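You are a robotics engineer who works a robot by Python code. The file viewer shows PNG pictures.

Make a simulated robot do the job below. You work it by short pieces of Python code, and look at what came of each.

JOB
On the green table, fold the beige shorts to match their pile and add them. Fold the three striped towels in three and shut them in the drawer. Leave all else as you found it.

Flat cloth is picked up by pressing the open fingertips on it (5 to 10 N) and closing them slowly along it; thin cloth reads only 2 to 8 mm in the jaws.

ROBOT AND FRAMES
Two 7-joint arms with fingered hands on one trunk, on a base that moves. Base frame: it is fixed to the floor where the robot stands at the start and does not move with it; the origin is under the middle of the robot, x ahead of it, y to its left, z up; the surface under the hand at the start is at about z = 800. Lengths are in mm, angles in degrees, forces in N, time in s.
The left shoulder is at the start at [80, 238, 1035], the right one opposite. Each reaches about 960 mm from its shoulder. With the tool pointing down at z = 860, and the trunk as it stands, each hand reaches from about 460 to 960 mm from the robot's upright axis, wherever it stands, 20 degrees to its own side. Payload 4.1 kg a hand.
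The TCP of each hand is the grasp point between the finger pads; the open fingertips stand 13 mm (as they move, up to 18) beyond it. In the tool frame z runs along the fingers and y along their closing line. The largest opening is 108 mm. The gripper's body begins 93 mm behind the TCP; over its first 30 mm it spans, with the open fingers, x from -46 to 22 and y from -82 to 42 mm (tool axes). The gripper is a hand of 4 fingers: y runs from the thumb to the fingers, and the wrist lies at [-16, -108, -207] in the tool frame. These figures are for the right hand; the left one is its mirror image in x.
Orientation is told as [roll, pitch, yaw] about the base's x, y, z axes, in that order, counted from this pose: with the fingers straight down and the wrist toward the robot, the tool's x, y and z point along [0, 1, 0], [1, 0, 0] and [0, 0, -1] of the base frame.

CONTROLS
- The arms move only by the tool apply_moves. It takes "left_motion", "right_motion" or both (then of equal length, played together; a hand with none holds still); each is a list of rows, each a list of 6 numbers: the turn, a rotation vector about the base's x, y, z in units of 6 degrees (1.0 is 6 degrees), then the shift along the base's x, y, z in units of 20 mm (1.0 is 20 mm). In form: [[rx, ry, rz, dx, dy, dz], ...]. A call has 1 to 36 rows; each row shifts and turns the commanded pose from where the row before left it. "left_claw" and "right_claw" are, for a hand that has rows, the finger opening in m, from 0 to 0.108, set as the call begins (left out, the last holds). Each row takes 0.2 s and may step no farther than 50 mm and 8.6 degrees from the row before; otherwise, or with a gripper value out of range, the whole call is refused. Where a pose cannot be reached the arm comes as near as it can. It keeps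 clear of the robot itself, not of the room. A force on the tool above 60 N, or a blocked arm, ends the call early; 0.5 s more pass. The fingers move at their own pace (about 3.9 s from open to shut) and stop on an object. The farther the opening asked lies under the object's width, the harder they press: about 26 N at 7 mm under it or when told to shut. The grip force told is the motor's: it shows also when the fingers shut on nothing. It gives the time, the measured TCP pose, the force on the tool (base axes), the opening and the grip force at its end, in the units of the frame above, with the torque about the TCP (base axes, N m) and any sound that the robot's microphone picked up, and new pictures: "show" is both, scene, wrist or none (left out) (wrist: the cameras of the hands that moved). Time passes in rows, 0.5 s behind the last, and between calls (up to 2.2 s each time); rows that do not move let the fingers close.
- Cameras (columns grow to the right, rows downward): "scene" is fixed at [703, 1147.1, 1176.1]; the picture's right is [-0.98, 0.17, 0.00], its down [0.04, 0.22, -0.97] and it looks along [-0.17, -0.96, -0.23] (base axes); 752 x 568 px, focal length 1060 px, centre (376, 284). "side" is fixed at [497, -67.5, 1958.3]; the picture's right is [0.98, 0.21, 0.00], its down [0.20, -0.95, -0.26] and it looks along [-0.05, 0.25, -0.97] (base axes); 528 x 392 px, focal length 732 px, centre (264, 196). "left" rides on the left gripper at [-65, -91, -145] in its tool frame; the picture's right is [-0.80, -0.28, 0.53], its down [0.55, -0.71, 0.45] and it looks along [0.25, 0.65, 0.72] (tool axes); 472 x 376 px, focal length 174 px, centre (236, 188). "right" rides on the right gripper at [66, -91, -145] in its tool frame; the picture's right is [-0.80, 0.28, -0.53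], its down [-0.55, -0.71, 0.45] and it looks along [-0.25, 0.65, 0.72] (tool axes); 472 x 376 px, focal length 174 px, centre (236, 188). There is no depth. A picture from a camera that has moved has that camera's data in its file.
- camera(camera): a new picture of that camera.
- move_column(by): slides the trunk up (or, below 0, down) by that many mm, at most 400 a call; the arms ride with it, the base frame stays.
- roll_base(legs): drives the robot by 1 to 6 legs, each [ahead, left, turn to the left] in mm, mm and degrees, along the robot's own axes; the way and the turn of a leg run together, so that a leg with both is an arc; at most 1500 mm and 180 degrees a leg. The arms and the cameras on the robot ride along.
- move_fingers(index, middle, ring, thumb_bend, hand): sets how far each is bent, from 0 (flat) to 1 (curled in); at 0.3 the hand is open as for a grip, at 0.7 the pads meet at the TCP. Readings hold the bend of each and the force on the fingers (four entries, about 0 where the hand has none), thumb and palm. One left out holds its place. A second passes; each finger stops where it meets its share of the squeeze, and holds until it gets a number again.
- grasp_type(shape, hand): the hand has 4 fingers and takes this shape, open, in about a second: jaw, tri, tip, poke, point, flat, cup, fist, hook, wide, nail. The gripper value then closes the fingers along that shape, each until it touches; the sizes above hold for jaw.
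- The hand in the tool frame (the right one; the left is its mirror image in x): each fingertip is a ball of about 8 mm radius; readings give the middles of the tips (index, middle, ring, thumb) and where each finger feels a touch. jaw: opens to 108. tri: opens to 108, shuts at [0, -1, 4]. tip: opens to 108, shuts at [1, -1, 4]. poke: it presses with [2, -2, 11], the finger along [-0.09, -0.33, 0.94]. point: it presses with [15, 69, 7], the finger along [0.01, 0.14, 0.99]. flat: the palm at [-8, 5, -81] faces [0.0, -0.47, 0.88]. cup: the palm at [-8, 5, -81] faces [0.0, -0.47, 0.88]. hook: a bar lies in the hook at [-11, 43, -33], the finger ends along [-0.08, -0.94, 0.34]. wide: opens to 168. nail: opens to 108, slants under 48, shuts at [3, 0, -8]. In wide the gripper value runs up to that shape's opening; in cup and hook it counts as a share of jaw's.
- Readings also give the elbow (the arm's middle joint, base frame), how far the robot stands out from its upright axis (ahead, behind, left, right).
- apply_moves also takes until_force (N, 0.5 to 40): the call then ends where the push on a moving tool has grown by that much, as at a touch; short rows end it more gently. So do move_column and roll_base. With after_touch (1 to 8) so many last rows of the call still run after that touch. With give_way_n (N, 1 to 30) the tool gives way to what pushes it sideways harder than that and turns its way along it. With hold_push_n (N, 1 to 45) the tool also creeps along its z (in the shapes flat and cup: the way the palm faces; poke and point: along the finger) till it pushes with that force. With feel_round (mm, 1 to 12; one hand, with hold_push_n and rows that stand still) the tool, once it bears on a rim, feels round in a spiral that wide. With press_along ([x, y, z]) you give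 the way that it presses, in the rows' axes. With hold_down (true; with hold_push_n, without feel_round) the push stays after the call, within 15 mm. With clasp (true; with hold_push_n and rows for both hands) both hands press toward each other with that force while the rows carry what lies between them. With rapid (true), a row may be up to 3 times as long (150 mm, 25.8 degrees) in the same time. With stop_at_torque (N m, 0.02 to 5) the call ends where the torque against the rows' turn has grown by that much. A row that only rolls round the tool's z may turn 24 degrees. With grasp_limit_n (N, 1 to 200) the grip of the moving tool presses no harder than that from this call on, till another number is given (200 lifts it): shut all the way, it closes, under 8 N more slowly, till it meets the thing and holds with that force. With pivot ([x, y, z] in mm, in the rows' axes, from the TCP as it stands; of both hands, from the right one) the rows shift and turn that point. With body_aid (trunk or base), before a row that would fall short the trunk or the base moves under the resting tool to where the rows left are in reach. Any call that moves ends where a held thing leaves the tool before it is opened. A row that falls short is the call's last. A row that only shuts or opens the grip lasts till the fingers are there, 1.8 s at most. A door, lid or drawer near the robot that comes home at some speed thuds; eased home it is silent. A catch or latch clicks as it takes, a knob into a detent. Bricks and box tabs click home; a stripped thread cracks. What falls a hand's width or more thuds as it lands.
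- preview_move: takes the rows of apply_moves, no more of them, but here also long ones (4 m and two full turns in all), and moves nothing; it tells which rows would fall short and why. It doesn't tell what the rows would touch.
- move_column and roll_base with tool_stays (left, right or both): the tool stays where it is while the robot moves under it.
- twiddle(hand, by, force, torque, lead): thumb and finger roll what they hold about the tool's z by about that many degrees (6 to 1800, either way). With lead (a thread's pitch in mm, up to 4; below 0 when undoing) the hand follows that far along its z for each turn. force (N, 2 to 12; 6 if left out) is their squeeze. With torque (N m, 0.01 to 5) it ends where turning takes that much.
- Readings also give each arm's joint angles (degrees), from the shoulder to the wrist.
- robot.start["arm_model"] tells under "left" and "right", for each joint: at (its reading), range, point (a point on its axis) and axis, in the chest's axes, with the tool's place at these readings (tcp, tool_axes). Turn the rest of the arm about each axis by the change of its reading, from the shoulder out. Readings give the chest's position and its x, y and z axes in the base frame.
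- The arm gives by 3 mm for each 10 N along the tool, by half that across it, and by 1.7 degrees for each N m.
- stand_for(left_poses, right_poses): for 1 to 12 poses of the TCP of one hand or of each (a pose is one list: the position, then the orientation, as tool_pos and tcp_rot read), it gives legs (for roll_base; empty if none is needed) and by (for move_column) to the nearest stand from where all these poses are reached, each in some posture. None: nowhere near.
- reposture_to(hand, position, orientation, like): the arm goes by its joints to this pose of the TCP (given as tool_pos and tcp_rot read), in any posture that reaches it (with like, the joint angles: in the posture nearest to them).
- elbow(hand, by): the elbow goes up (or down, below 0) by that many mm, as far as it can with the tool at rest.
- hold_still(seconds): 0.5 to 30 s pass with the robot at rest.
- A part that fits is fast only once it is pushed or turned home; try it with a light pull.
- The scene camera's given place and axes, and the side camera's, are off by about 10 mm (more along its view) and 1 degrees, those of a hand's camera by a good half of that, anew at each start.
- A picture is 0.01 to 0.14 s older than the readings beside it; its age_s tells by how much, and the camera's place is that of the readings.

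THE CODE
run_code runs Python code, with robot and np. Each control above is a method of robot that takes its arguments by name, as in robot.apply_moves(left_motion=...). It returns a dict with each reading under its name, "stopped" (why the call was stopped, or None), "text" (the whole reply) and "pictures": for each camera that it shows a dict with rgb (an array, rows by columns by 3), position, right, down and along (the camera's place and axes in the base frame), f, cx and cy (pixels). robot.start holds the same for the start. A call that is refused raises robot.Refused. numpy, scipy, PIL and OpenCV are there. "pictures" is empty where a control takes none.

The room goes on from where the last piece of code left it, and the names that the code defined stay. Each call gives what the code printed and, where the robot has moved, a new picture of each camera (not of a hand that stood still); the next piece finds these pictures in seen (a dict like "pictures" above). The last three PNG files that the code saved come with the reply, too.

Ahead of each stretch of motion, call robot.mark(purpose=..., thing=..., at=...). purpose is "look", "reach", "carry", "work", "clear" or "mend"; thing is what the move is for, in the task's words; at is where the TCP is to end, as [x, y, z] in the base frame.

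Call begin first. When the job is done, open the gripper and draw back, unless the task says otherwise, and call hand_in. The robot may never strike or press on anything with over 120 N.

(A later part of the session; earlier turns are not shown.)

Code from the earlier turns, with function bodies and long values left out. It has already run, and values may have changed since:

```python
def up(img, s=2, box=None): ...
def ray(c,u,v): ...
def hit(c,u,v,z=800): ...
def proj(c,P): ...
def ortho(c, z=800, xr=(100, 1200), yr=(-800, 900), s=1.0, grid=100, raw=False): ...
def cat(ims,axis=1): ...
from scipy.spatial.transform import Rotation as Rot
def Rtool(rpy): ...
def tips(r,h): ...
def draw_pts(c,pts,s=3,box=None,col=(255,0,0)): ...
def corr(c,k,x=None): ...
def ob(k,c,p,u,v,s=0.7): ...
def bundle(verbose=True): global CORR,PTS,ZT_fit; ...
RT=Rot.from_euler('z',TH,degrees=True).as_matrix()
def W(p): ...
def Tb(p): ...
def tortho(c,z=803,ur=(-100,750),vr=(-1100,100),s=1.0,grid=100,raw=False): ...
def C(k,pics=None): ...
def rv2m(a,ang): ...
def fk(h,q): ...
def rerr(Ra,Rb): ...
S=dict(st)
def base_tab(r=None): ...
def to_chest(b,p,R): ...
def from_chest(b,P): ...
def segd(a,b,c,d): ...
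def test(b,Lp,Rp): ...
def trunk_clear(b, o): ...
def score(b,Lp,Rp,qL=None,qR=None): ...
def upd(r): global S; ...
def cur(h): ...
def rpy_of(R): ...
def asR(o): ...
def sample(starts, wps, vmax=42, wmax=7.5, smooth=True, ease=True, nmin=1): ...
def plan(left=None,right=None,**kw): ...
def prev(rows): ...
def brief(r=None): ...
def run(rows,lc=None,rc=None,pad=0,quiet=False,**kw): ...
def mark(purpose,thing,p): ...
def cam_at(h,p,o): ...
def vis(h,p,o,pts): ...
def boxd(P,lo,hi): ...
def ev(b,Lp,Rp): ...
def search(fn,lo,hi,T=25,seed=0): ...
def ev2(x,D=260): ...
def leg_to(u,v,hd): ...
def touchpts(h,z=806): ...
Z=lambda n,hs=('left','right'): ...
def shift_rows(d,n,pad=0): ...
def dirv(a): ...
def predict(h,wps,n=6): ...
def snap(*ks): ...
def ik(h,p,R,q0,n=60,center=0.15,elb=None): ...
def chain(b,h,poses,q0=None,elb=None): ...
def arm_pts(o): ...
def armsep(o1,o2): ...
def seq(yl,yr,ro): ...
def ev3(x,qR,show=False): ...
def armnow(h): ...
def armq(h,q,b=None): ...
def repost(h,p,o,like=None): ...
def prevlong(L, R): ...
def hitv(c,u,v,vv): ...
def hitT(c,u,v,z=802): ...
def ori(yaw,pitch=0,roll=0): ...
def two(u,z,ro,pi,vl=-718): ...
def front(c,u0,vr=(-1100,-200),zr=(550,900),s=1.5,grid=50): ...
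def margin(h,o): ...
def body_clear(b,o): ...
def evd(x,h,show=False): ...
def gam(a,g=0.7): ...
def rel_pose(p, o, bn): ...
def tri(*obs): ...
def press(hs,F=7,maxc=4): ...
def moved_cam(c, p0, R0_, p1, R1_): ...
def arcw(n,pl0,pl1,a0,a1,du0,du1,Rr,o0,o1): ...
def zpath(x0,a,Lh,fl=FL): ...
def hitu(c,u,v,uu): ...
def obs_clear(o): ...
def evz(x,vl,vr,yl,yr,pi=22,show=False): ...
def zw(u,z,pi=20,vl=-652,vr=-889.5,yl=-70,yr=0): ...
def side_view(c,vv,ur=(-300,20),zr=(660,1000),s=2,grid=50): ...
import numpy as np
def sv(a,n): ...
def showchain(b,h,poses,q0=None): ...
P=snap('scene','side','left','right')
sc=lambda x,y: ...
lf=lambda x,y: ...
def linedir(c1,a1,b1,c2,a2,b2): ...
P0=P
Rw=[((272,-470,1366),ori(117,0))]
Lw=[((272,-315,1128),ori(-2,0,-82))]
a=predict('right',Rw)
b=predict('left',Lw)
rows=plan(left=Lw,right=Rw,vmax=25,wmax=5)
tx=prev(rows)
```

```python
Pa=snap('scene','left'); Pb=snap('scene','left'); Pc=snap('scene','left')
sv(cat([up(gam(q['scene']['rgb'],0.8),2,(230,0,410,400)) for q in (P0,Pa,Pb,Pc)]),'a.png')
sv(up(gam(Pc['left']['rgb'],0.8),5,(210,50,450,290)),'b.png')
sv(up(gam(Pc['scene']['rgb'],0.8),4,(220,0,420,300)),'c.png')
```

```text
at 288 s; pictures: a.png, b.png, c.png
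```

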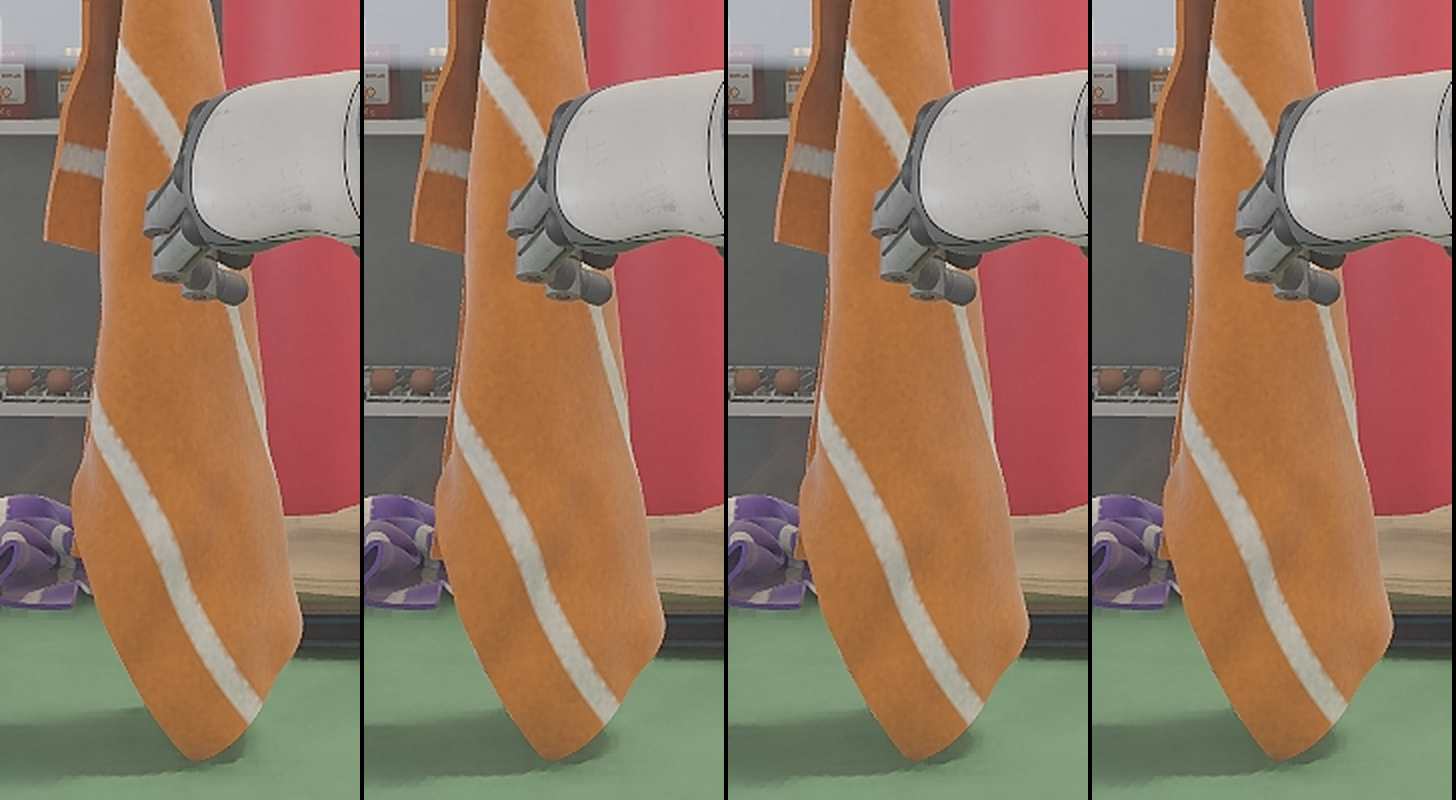

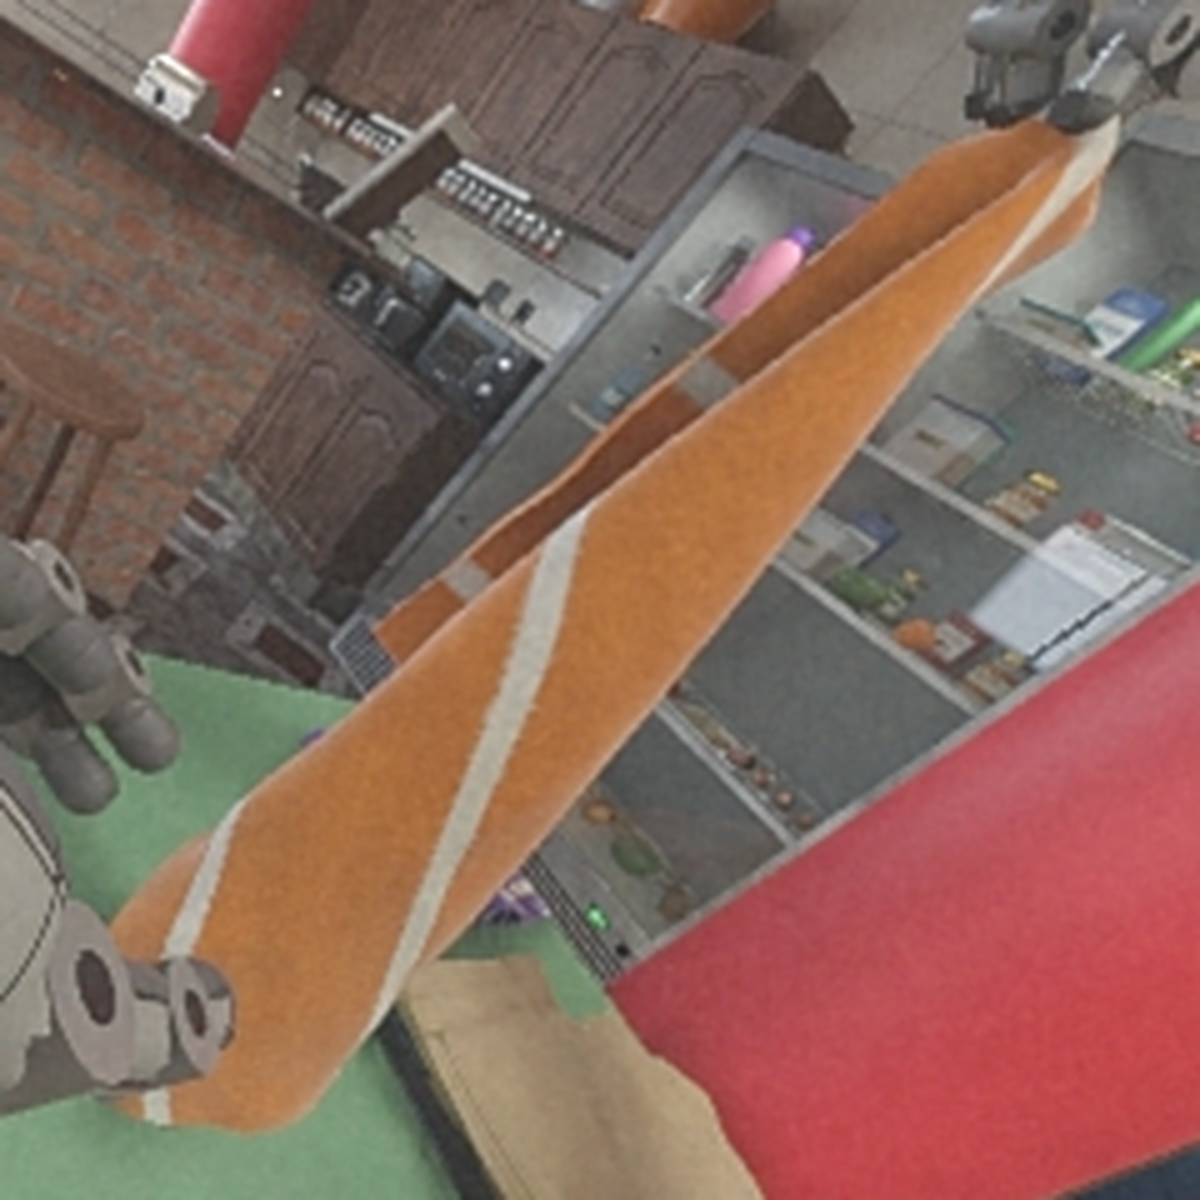

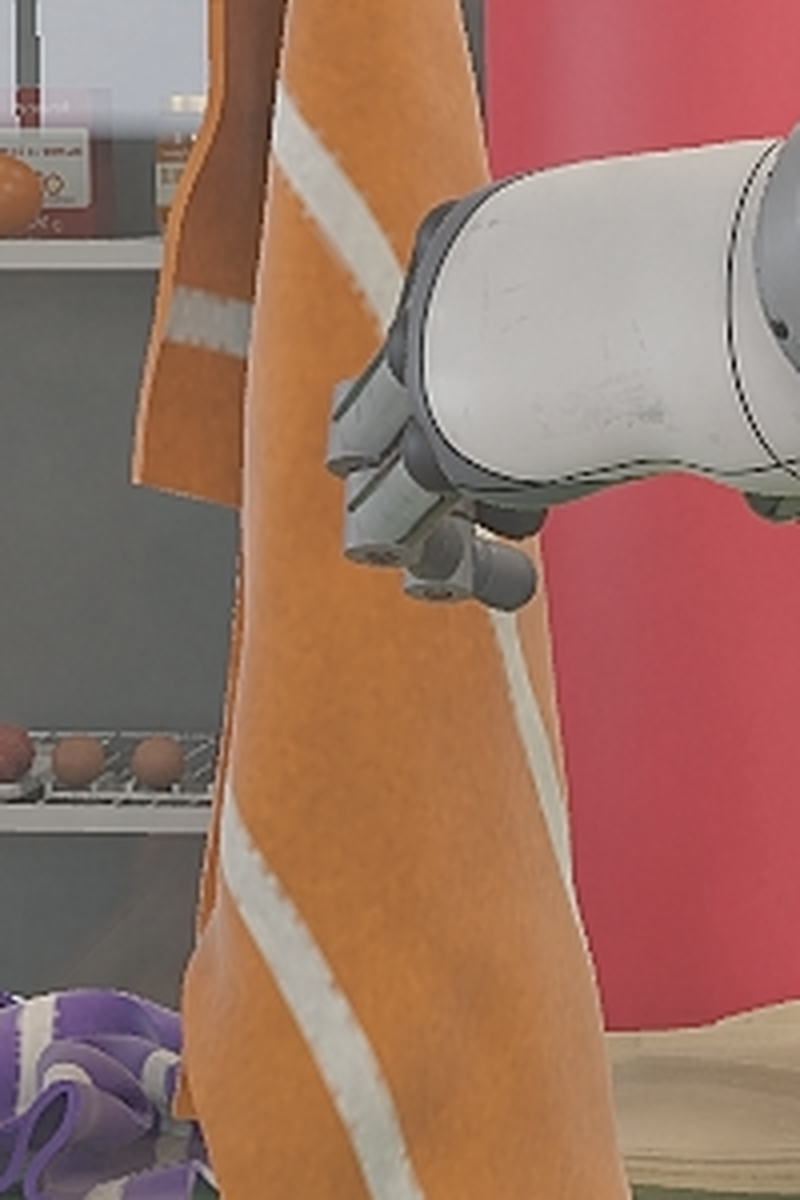

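```python
P0=Pc; pR0,RR0=cur('right')
mark('reach','orange striped towel',(272,-315,1128))
rows=plan(left=Lw,right=Rw,vmax=20,wmax=4)
r=run(rows,pad=3)
```

```text
t=292.6 stop=None
 left: p=[271.6, -315.2, 1127.5] rpy=[-81.8, -2.0, -0.4] F=[-0.5, 2.8, 2.7] w=40.8 gf=0.0 ff=[0.0, 0.0, 0.0, 0.0, 0.1, 0.0] elb=[-166.0, 3.0, 1139.0] q=[30, 30, -31, 95, 96, -30, 31]
 right: p=[272.0, -470.1, 1365.1] rpy=[0.3, 0.0, 117.1] F=[-0.3, 0.1, -0.8] w=0.0 gf=25.7 ff=[0.0, 0.0, 0.0, 0.1, 0.1, 0.0] elb=[113.0, -773.0, 1414.0] q=[74, 46, -31, 87, 112, -101, -43]
 base=[-383.0, -441.0, 10.3, 1415.1]
 left_mean force: [0.28, 2.91, 2.74]
 right_mean force: [-0.24, 0.15, -0.93]
 left joints allow a turn about the tool's z of: [80.0, -150.0]
 right joints allow a turn about the tool's z of: [250.0, -110.0]
 stops so far: 1
at 293 s; pictures: scene, right, left, side
```

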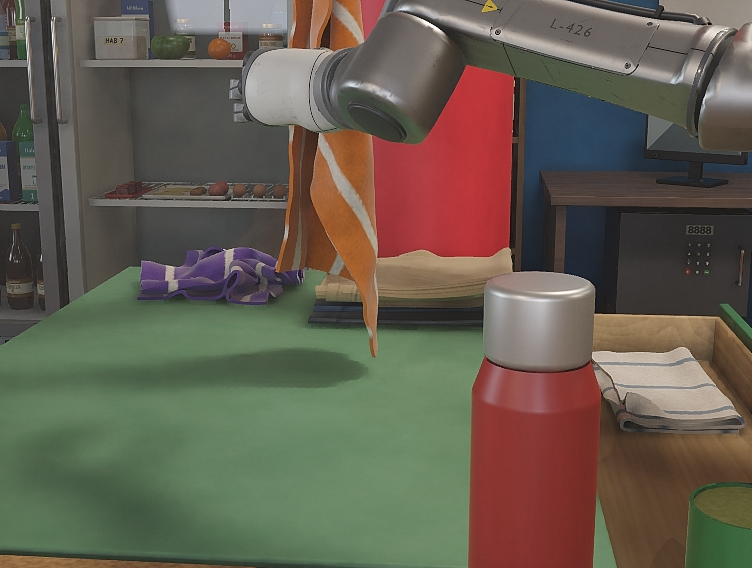

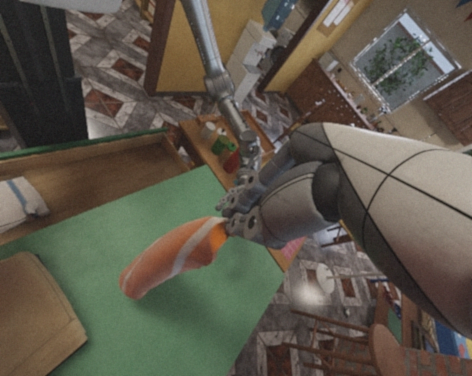

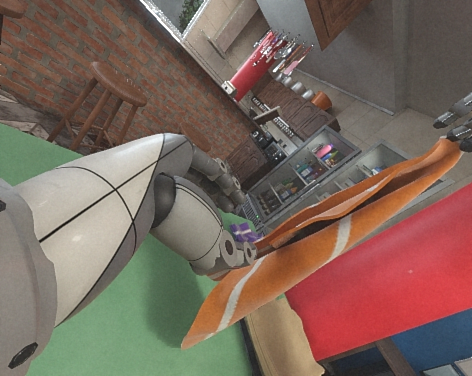

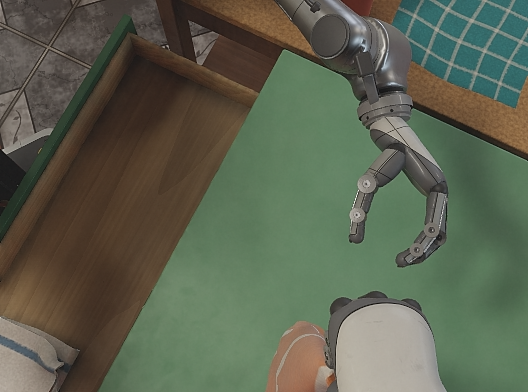

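```python
P=snap('scene','left','side')
pR1,RR1=cur('right')
A=RR1@RR0.T
pts=[pR1+A@(np.array(q)-pR0) for q in [(347,-433.3,1087.7),(338,-435.8,1132.9),(326,-436,1185.7)]]
print(np.round(pts))
print([proj(P['left'],W(q)).round(1) for q in pts],[proj(P['scene'],W(q)).round(1) for q in pts])
sv(up(gam(P['left']['rgb'],0.7),7,(220,150,400,300)),'a.png')
sv(up(gam(P['scene']['rgb'],0.8),4,(220,0,420,300)),'b.png')
```

```text
[[ 281. -418. 1105.]
 [ 277. -427. 1150.]
 [ 270. -435. 1203.]]
[array([270.3, 240.4, 261.5]), array([298.4, 226.5, 249.7]), array([336.3, 210.3, 233.5])] [array([ 311.9,  106. , 1116.9]), array([ 315.9,   62. , 1114.7]), array([ 323.3,   10.3, 1111.3])]
at 293 s; pictures: a.png, b.png
```

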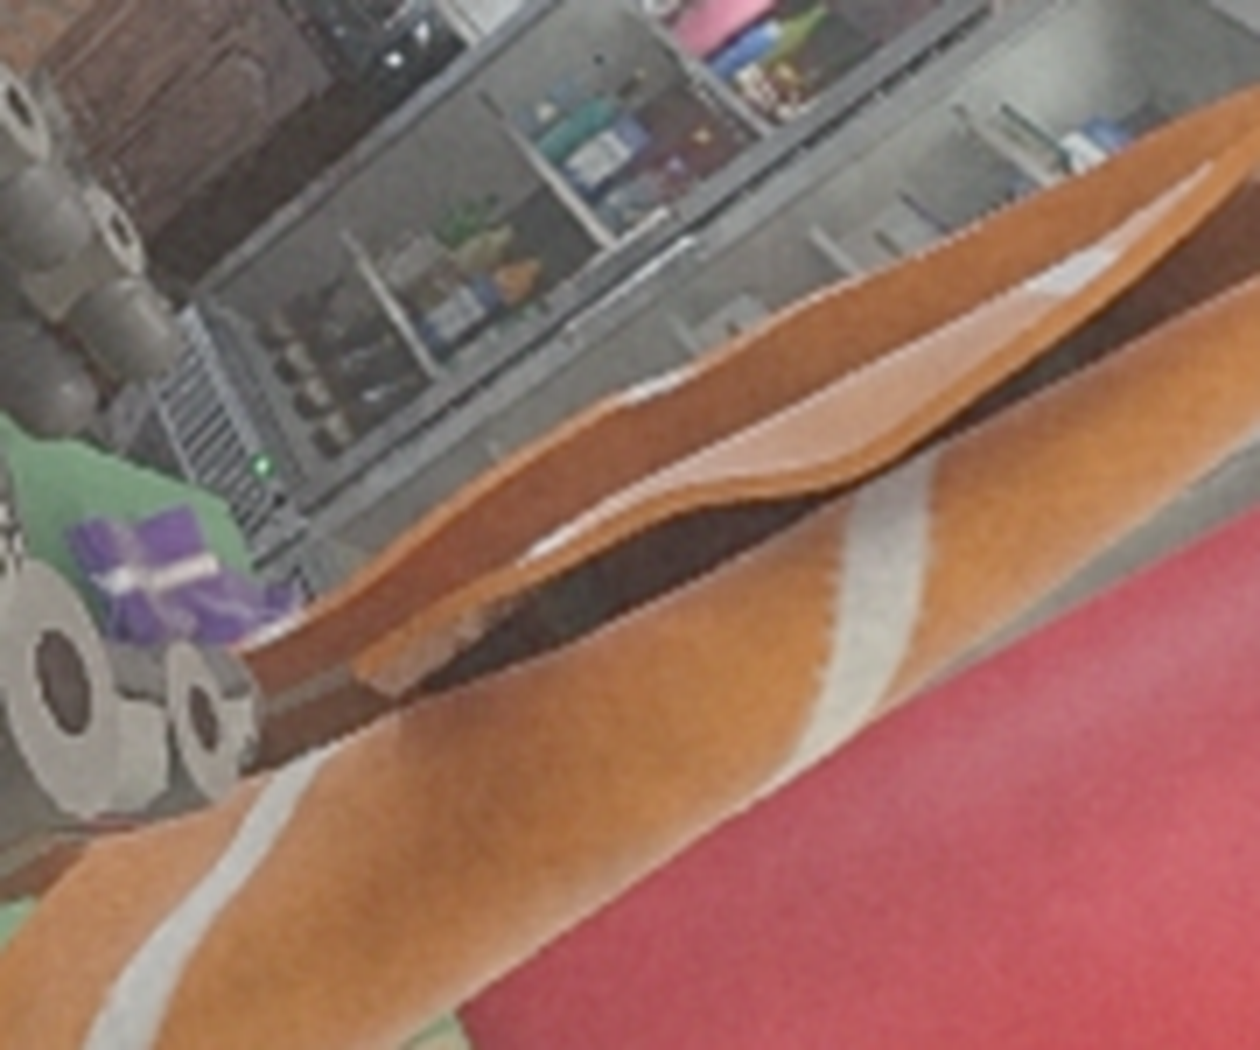

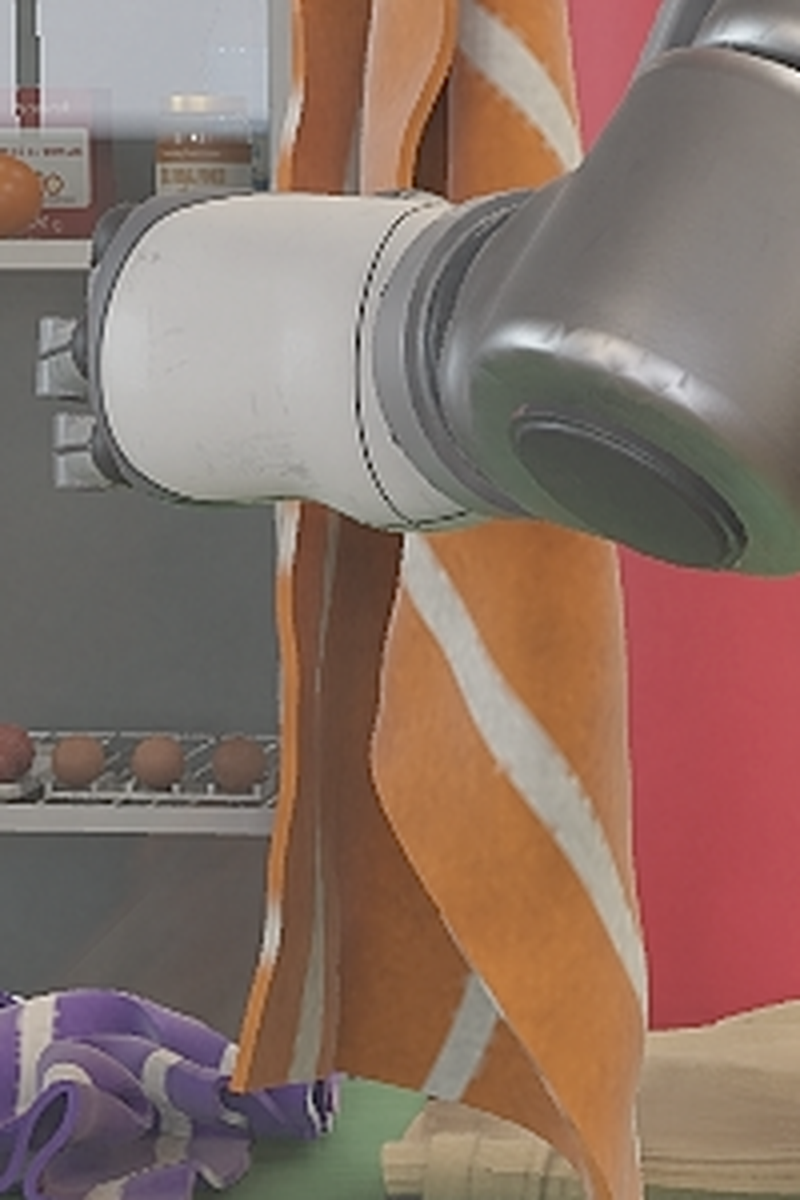

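```python
sc=lambda x,y:(P['scene'],220+x/4,y/4); lf=lambda x,y:(P['left'],220+x/7,150+y/7)
print('far edge mark1',tri(sc(293,110),lf(650,390)))
print('far edge mark2',tri(sc(287,530),lf(265,637)))
print('flap kink',tri(sc(448,45),lf(860,465)))
print('flap kink2',tri(sc(405,165),lf(690,500)))
print('body mid stripe silhouette',tri(sc(460,25),lf(895,468)))
print('body 3rd stripe silhouette',tri(sc(405,560),lf(305,760)))
m0s=moved_cam(P0['scene'],pR0,RR0,pR1,RR1); m0l=moved_cam(P0['left'],pR0,RR0,pR1,RR1)
print('corner',tri(lf(355,672),(m0s,220+133/4,484/4),(m0l,210+373/5,50+631/5)))
print('corner',tri(lf(355,672),(m0s,220+133/4,484/4)))
print('stripe end',tri(lf(540,565),(m0s,220+165/4,312/4)))
for nm,(x,y) in dict(corner=(355,672),bottomfar=(392,693),edge20=(440,612),edge45=(540,565),body=(420,700),body20=(500,668),body45=(600,630)).items():
    print(nm,[hitv(P['left'],220+x/7,150+y/7,vv).round() for vv in(-405,-420,-435,-450)])
print(Tb(tips(S,'left')).round(1),cur('left')[0], Tb(P['left']['position']))
```

```text
far edge mark1 (array([ 305. , -457.9, 1183.7]), [2.7, 2.7])
far edge mark2 (array([ 305.1, -444. , 1073.9]), [2.3, 2.3])
flap kink (array([ 262.8, -448.9, 1203.5]), [0.7, 0.7])
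flap kink2 (array([ 275.6, -451.7, 1173. ]), [1.4, 1.4])
body mid stripe silhouette (array([ 259.8, -451.4, 1208.3]), [0.3, 0.3])
body 3rd stripe silhouette (array([ 275.1, -449.2, 1066.7]), [0.5, 0.5])
corner (array([ 273.9, -417.1, 1104.6]), [2.6, 2.3, 2.4])
corner (array([ 270.6, -412.6, 1105.2]), [1.0, 1.0])
stripe end (array([ 271.3, -422.9, 1148.7]), [2.3, 2.3])
corner [array([ 268., -405., 1107.]), array([ 274., -420., 1101.]), array([ 280., -435., 1094.]), array([ 286., -450., 1088.])]
bottomfar [array([ 261., -405., 1113.]), array([ 266., -420., 1106.]), array([ 271., -435., 1100.]), array([ 277., -450., 1094.])]
edge20 [array([ 268., -405., 1129.]), array([ 274., -420., 1124.]), array([ 280., -435., 1119.]), array([ 286., -450., 1114.])]
edge45 [array([ 265., -405., 1151.]), array([ 271., -420., 1147.]), array([ 276., -435., 1143.]), array([ 282., -450., 1140.])]
body [array([ 257., -405., 1117.]), array([ 262., -420., 1111.]), array([ 267., -435., 1105.]), array([ 272., -450., 1099.])]
body20 [array([ 254., -405., 1134.]), array([ 258., -420., 1129.]), array([ 263., -435., 1125.]), array([ 268., -450., 1120.])]
body45 [array([ 250., -405., 1154.]), array([ 254., -420., 1150.]), array([ 259., -435., 1147.]), array([ 264., -450., 1143.])]
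[[ 300.6 -320.9 1136.1]
 [ 301.4 -318.5 1118. ]
 [ 301.6 -312.6 1100. ]
 [ 242.4 -318.  1123.6]] [ 271.64627842 -315.20423446 1127.5       ] [ 180.06172981 -179.66616958 1205.28913921]
at 293 s; pictures: none, as the robot has not moved
```

```python
P1=P
def Rz(a): return Rot.from_euler('z',a,degrees=True).as_matrix()
e1=hitv(P['left'],220+440/7,150+612/7,-405); e2=hitv(P['left'],220+440/7,150+612/7,-435)
sdir=np.r_[(e2-e1)[:2],0]; sdir/=np.linalg.norm(sdir); print(e1,sdir)
oL=Rz(20)@ori(-2,0,-82)
pre=np.r_[(e1-22*sdir)[:2],1122]; print(pre)
predict('left',[(pre,oL),(pre+55*sdir,oL)])
mark('reach','orange striped towel',pre+50*sdir)
rows=plan(left=[(pre-25*sdir,Rz(16)@ori(-2,0,-82)),(pre,oL)],vmax=14,wmax=4)
r=run(rows,lc=19,pad=1)
```

```text
[ 268.33294756 -405.         1129.13481665] [ 0.36474731 -0.93110655  0.        ]
[ 260.30850673 -384.515656   1122.        ]
left [ 260.30850673 -384.515656   1122.        ] err 0 elbow [-235. -151. 1053.] wrist [  88. -226. 1131.] obs 273 q [ 15.   6. -28. 103.  29. -28.  68.]
left [ 280.36960881 -435.72651601 1122.        ] err 0 elbow [-213. -192. 1058.] wrist [ 108. -277. 1131.] obs 312 q [ 18.  -0. -30.  96.  23. -26.  71.]
t=295.4 stop=None
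 left: p=[260.4, -384.5, 1122.3] rpy=[-82.0, -2.2, 19.9] F=[-0.5, 1.2, 1.3] w=17.0 gf=0.1 ff=[0.0, 0.0, 0.0, 0.0, 0.0, 0.0] elb=[-239.0, -152.0, 1051.0] q=[14, 6, -28, 104, 28, -28, 69]
 right: p=[272.0, -470.5, 1365.1] rpy=[0.3, -0.1, 117.1] F=[-0.3, 0.2, -0.9] w=0.0 gf=26.0 ff=[0.1, 0.0, 0.0, 0.1, 0.0, 0.0] elb=[113.0, -772.0, 1414.0] q=[74, 45, -31, 87, 112, -101, -43]
 base=[-383.0, -441.0, 10.3, 1415.2]
 left joints allow a turn about the tool's z of: [290.0, -80.0]
 stops so far: 1
at 295 s; pictures: scene, left, side
```

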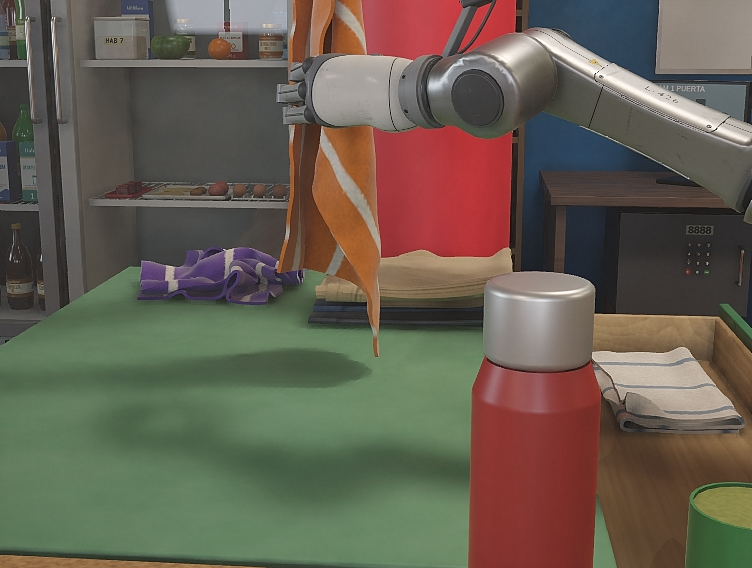

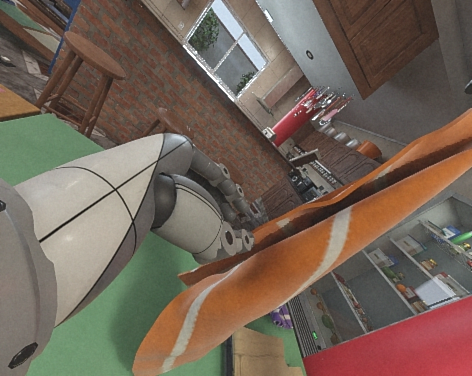

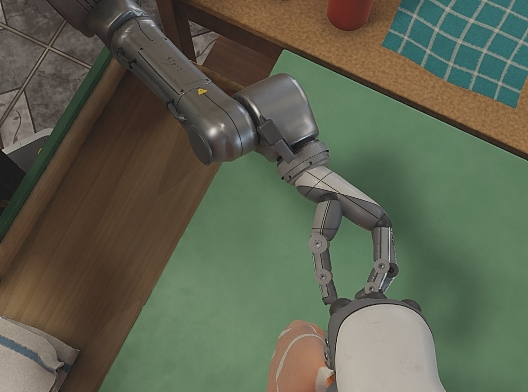

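```python
P=snap('scene','left','side')
sv(up(gam(P['left']['rgb'],0.6),9,(200,170,340,290)),'a.png')
sv(cat([up(gam(P['scene']['rgb'],0.8),5,(260,0,400,200)),up(gam(P1['scene']['rgb'],0.8),5,(260,0,400,200))]),'b.png')
print(Tb(tips(S,'left')).round(1))
for vv in (-400,-410,-420,-430,-440):
    q=hitv(P1['left'],220+355/7,150+672/7,vv); q2=hitv(P1['left'],220+540/7,150+565/7,vv)
    print(vv,((proj(P['left'],W(q))[:2]-[200,170])*9).round(),((proj(P['left'],W(q2))[:2]-[200,170])*9).round())
```

```text
[[ 278.3 -384.  1131. ]
 [ 278.3 -381.4 1112.1]
 [ 277.8 -375.3 1094.8]
 [ 245.  -394.2 1120.2]]
-400 [368. 551.] [636. 363.]
-410 [395. 584.] [666. 399.]
-420 [420. 614.] [693. 432.]
-430 [442. 642.] [718. 462.]
-440 [464. 667.] [741. 490.]
at 296 s; pictures: a.png, b.png
```

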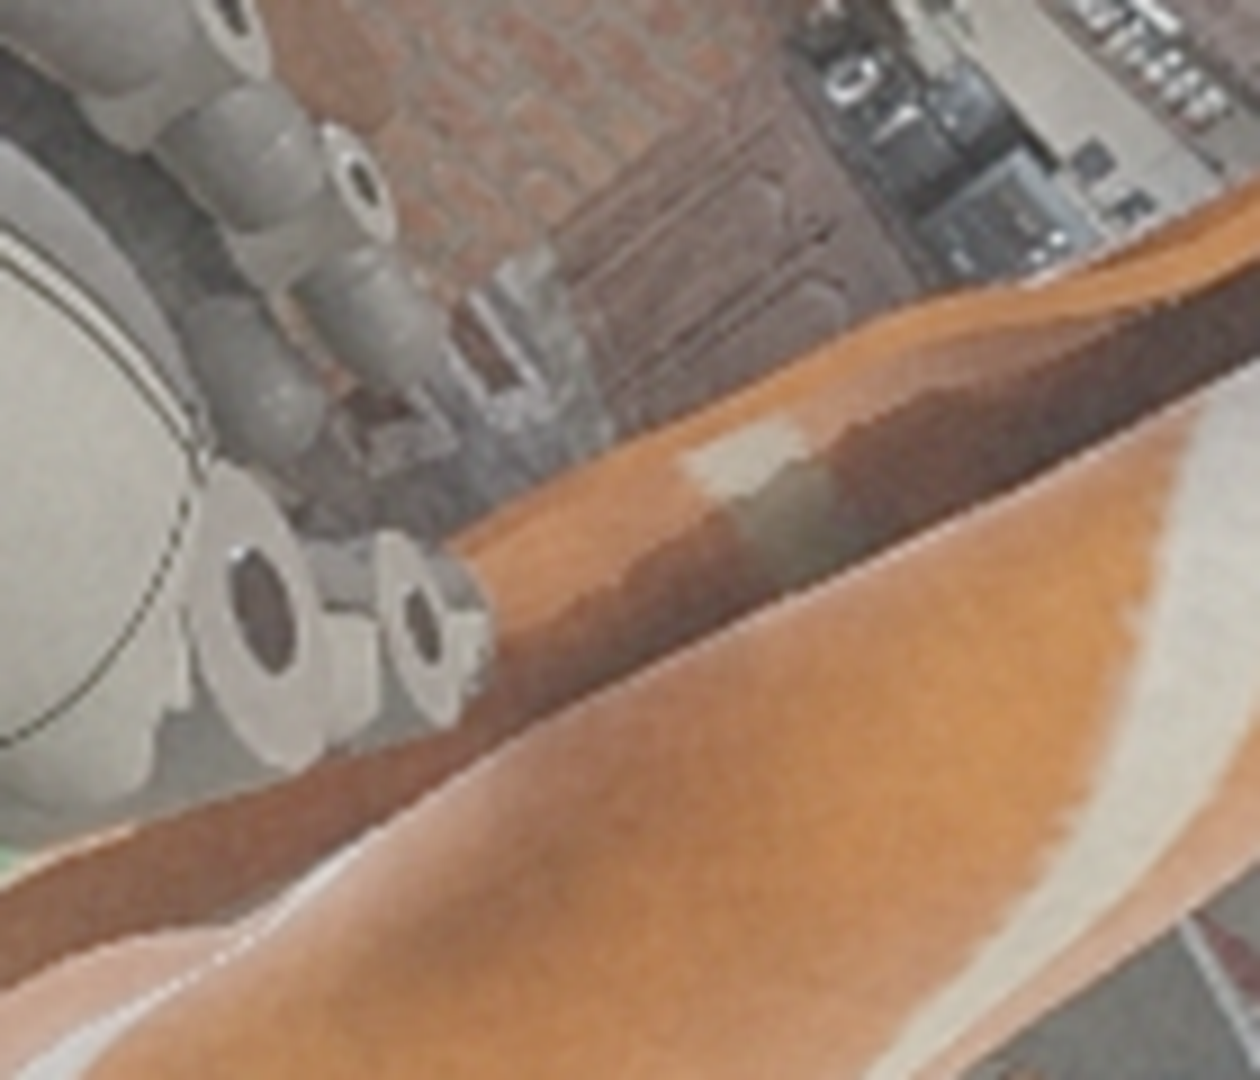

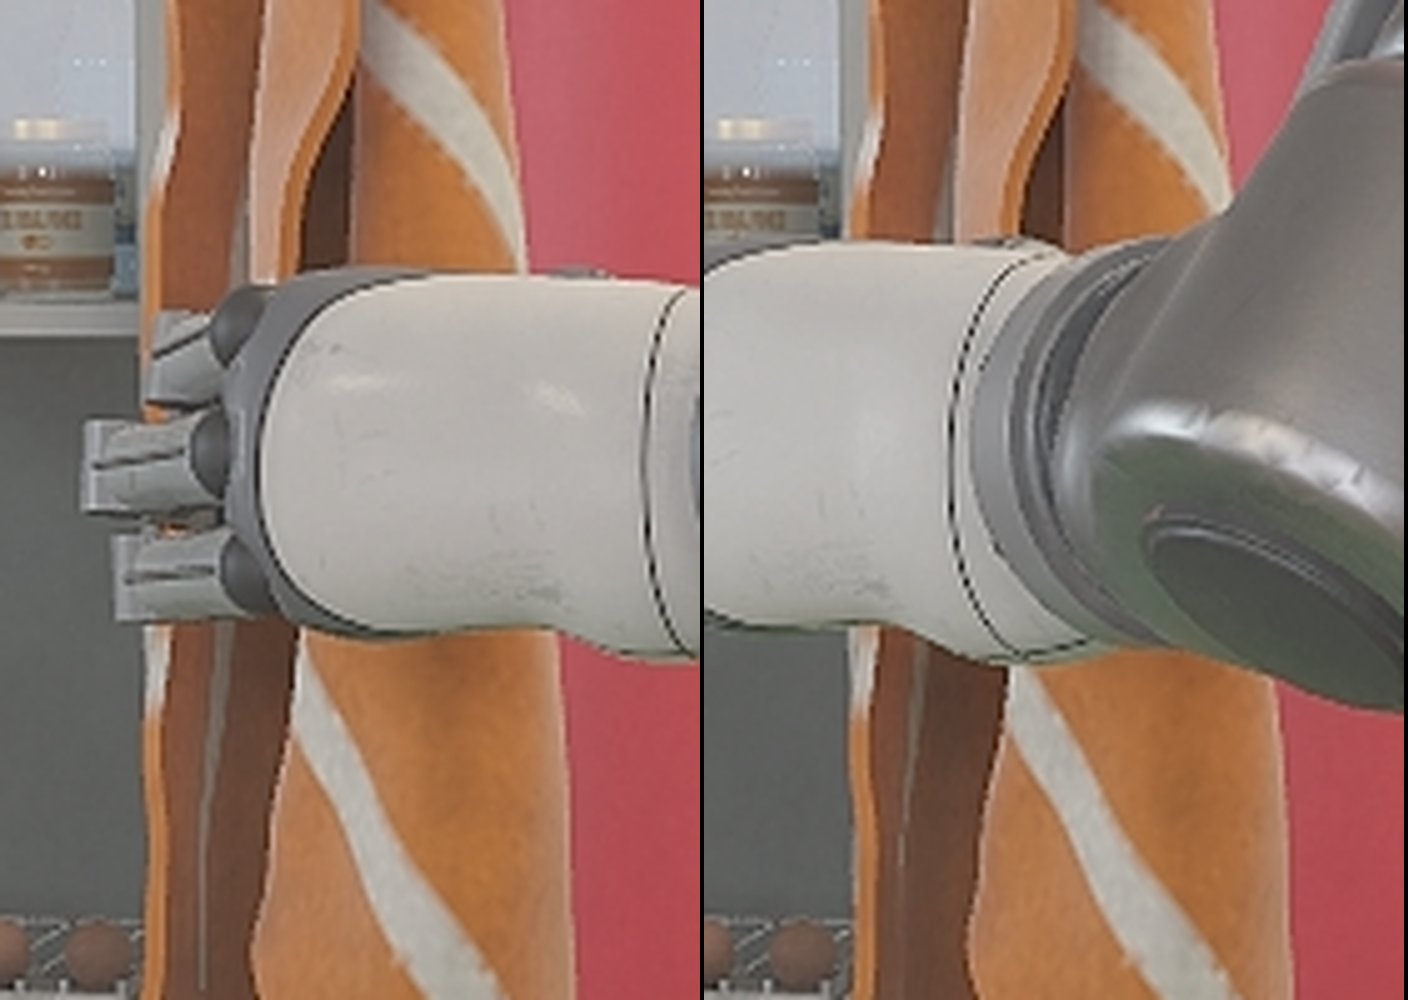

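```python
nd=np.array([-sdir[1],sdir[0],0]); E=hitv(P1['left'],220+440/7,150+612/7,-416); print(E,nd)
def sn(p): return np.round([(p-E)@sdir,(p-E)@nd,p[2]],0)
for nm,c,px in [('edge',P['left'],(200+500/9,170+530/9)),('stripe',P['left'],(200+708/9,170+418/9)),('body2',P['left'],(200+560/9,170+715/9)),('body2b',P['left'],(200+700/9,170+640/9)),('body1',P1['left'],(220+500/7,150+668/7)),('third1',P1['left'],(220+380/7,150+565/7)),('third2',P['left'],(200+400/9,170+750/9)),('third2b',P['left'],(200+60/9,170+850/9))]:
    print(nm,[sn(hitv(c,*px,vv)) for vv in(-410,-420,-430,-440,-450)])
print(tri((P['left'],200+708/9,170+418/9),(P1['left'],220+540/7,150+565/7)))
t=tri((P['left'],200+95/9,170+840/9),(P1['left'],220+265/7,150+637/7)); print(t,sn(t[0]))
t=tri((P['left'],200+1210/9,170+385/9+0),(P1['left'],220+860/7,150+485/7)); print(t,sn(t[0]))
print([sn(t) for t in Tb(tips(S,'left'))])
```

```text
[ 272.64203596 -416.         1125.41723218] [0.93110655 0.36474731 0.        ]
edge [array([  -8.,   -4., 1123.]), array([   6.,    3., 1116.]), array([  19.,   10., 1110.]), array([  32.,   17., 1104.]), array([  46.,   24., 1097.])]
stripe [array([ -10.,   -9., 1153.]), array([   3.,   -3., 1150.]), array([  16.,    4., 1146.]), array([  30.,   10., 1142.]), array([  43.,   17., 1138.])]
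body2 [array([ -19.,  -31., 1125.]), array([  -6.,  -26., 1119.]), array([   7.,  -21., 1112.]), array([  19.,  -17., 1106.]), array([  32.,  -12., 1100.])]
body2b [array([ -19.,  -33., 1143.]), array([  -7.,  -28., 1138.]), array([   6.,  -24., 1134.]), array([  18.,  -19., 1129.]), array([  31.,  -15., 1125.])]
body1 [array([ -12.,  -14., 1132.]), array([  -1.,  -15., 1129.]), array([   9.,  -15., 1126.]), array([  20.,  -16., 1123.]), array([  30.,  -17., 1120.])]
third1 [array([  -1.,   14., 1121.]), array([  10.,   15., 1117.]), array([  21.,   15., 1114.]), array([  32.,   16., 1110.]), array([  43.,   17., 1106.])]
third2 [array([ -15.,  -22., 1102.]), array([  -2.,  -17., 1094.]), array([  11.,  -11., 1086.]), array([  23.,   -6., 1078.]), array([  36.,   -0., 1070.])]
third2b [array([  -7.,   -2., 1039.]), array([   6.,    5., 1025.]), array([  20.,   12., 1012.]), array([ 33.,  19., 999.]), array([ 47.,  27., 986.])]
(array([ 270.8, -419.7, 1148.4]), [1.2, 1.2])
(array([ 261.7, -391.6, 1084.2]), [22.5, 22.5]) [ -27.   -1. 1084.]
(array([ 260.8, -451.9, 1198.7]), [3.0, 3.0]) [  29.  -24. 1199.]
[array([ -28.,   17., 1131.]), array([ -30.,   18., 1112.]), array([ -36.,   20., 1095.]), array([ -30.,  -18., 1120.])]
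at 296 s; pictures: none, as the robot has not moved
```

```python
g=E+16*sdir+1*nd; g[2]=1120; print(g)
mark('reach','orange striped towel',g)
rows=plan(left=[(g,oL)],vmax=9)
r=run(rows,lc=14,quiet=True)
r=run(Z(4,('left',)),lc=0)
P=snap('scene','left','side')
sv(up(gam(P['left']['rgb'],0.6),9,(190,160,330,280)),'a.png')
sv(up(gam(P['scene']['rgb'],0.8),5,(250,0,410,200)),'b.png')
```

```text
[ 279.40909948 -430.53295742 1120.        ]
t=301.4 stop=None
 left: p=[279.8, -430.1, 1120.1] rpy=[-82.1, -1.8, 19.8] F=[1.9, 0.6, 2.6] w=0.0 gf=25.7 ff=[0.0, 0.0, 0.0, 0.0, 0.1, 0.1] elb=[-220.0, -195.0, 1055.0] q=[16, -1, -28, 98, 25, -28, 68]
 right: p=[272.2, -471.2, 1364.9] rpy=[0.3, -0.1, 117.1] F=[0.1, 0.4, -1.1] w=0.0 gf=25.8 ff=[0.0, 0.1, 0.0, 0.1, 0.1, 0.0] elb=[113.0, -772.0, 1414.0] q=[74, 45, -31, 87, 112, -101, -43]
 base=[-383.0, -441.0, 10.3, 1415.2]
 left_mean force: [1.81, 0.13, 2.49]
 right_mean force: [-0.01, 0.38, -1.03]
 left joints allow a turn about the tool's z of: [290.0, -10.0]
 stops so far: 1
at 302 s; pictures: scene, left, side, a.png, b.png
```

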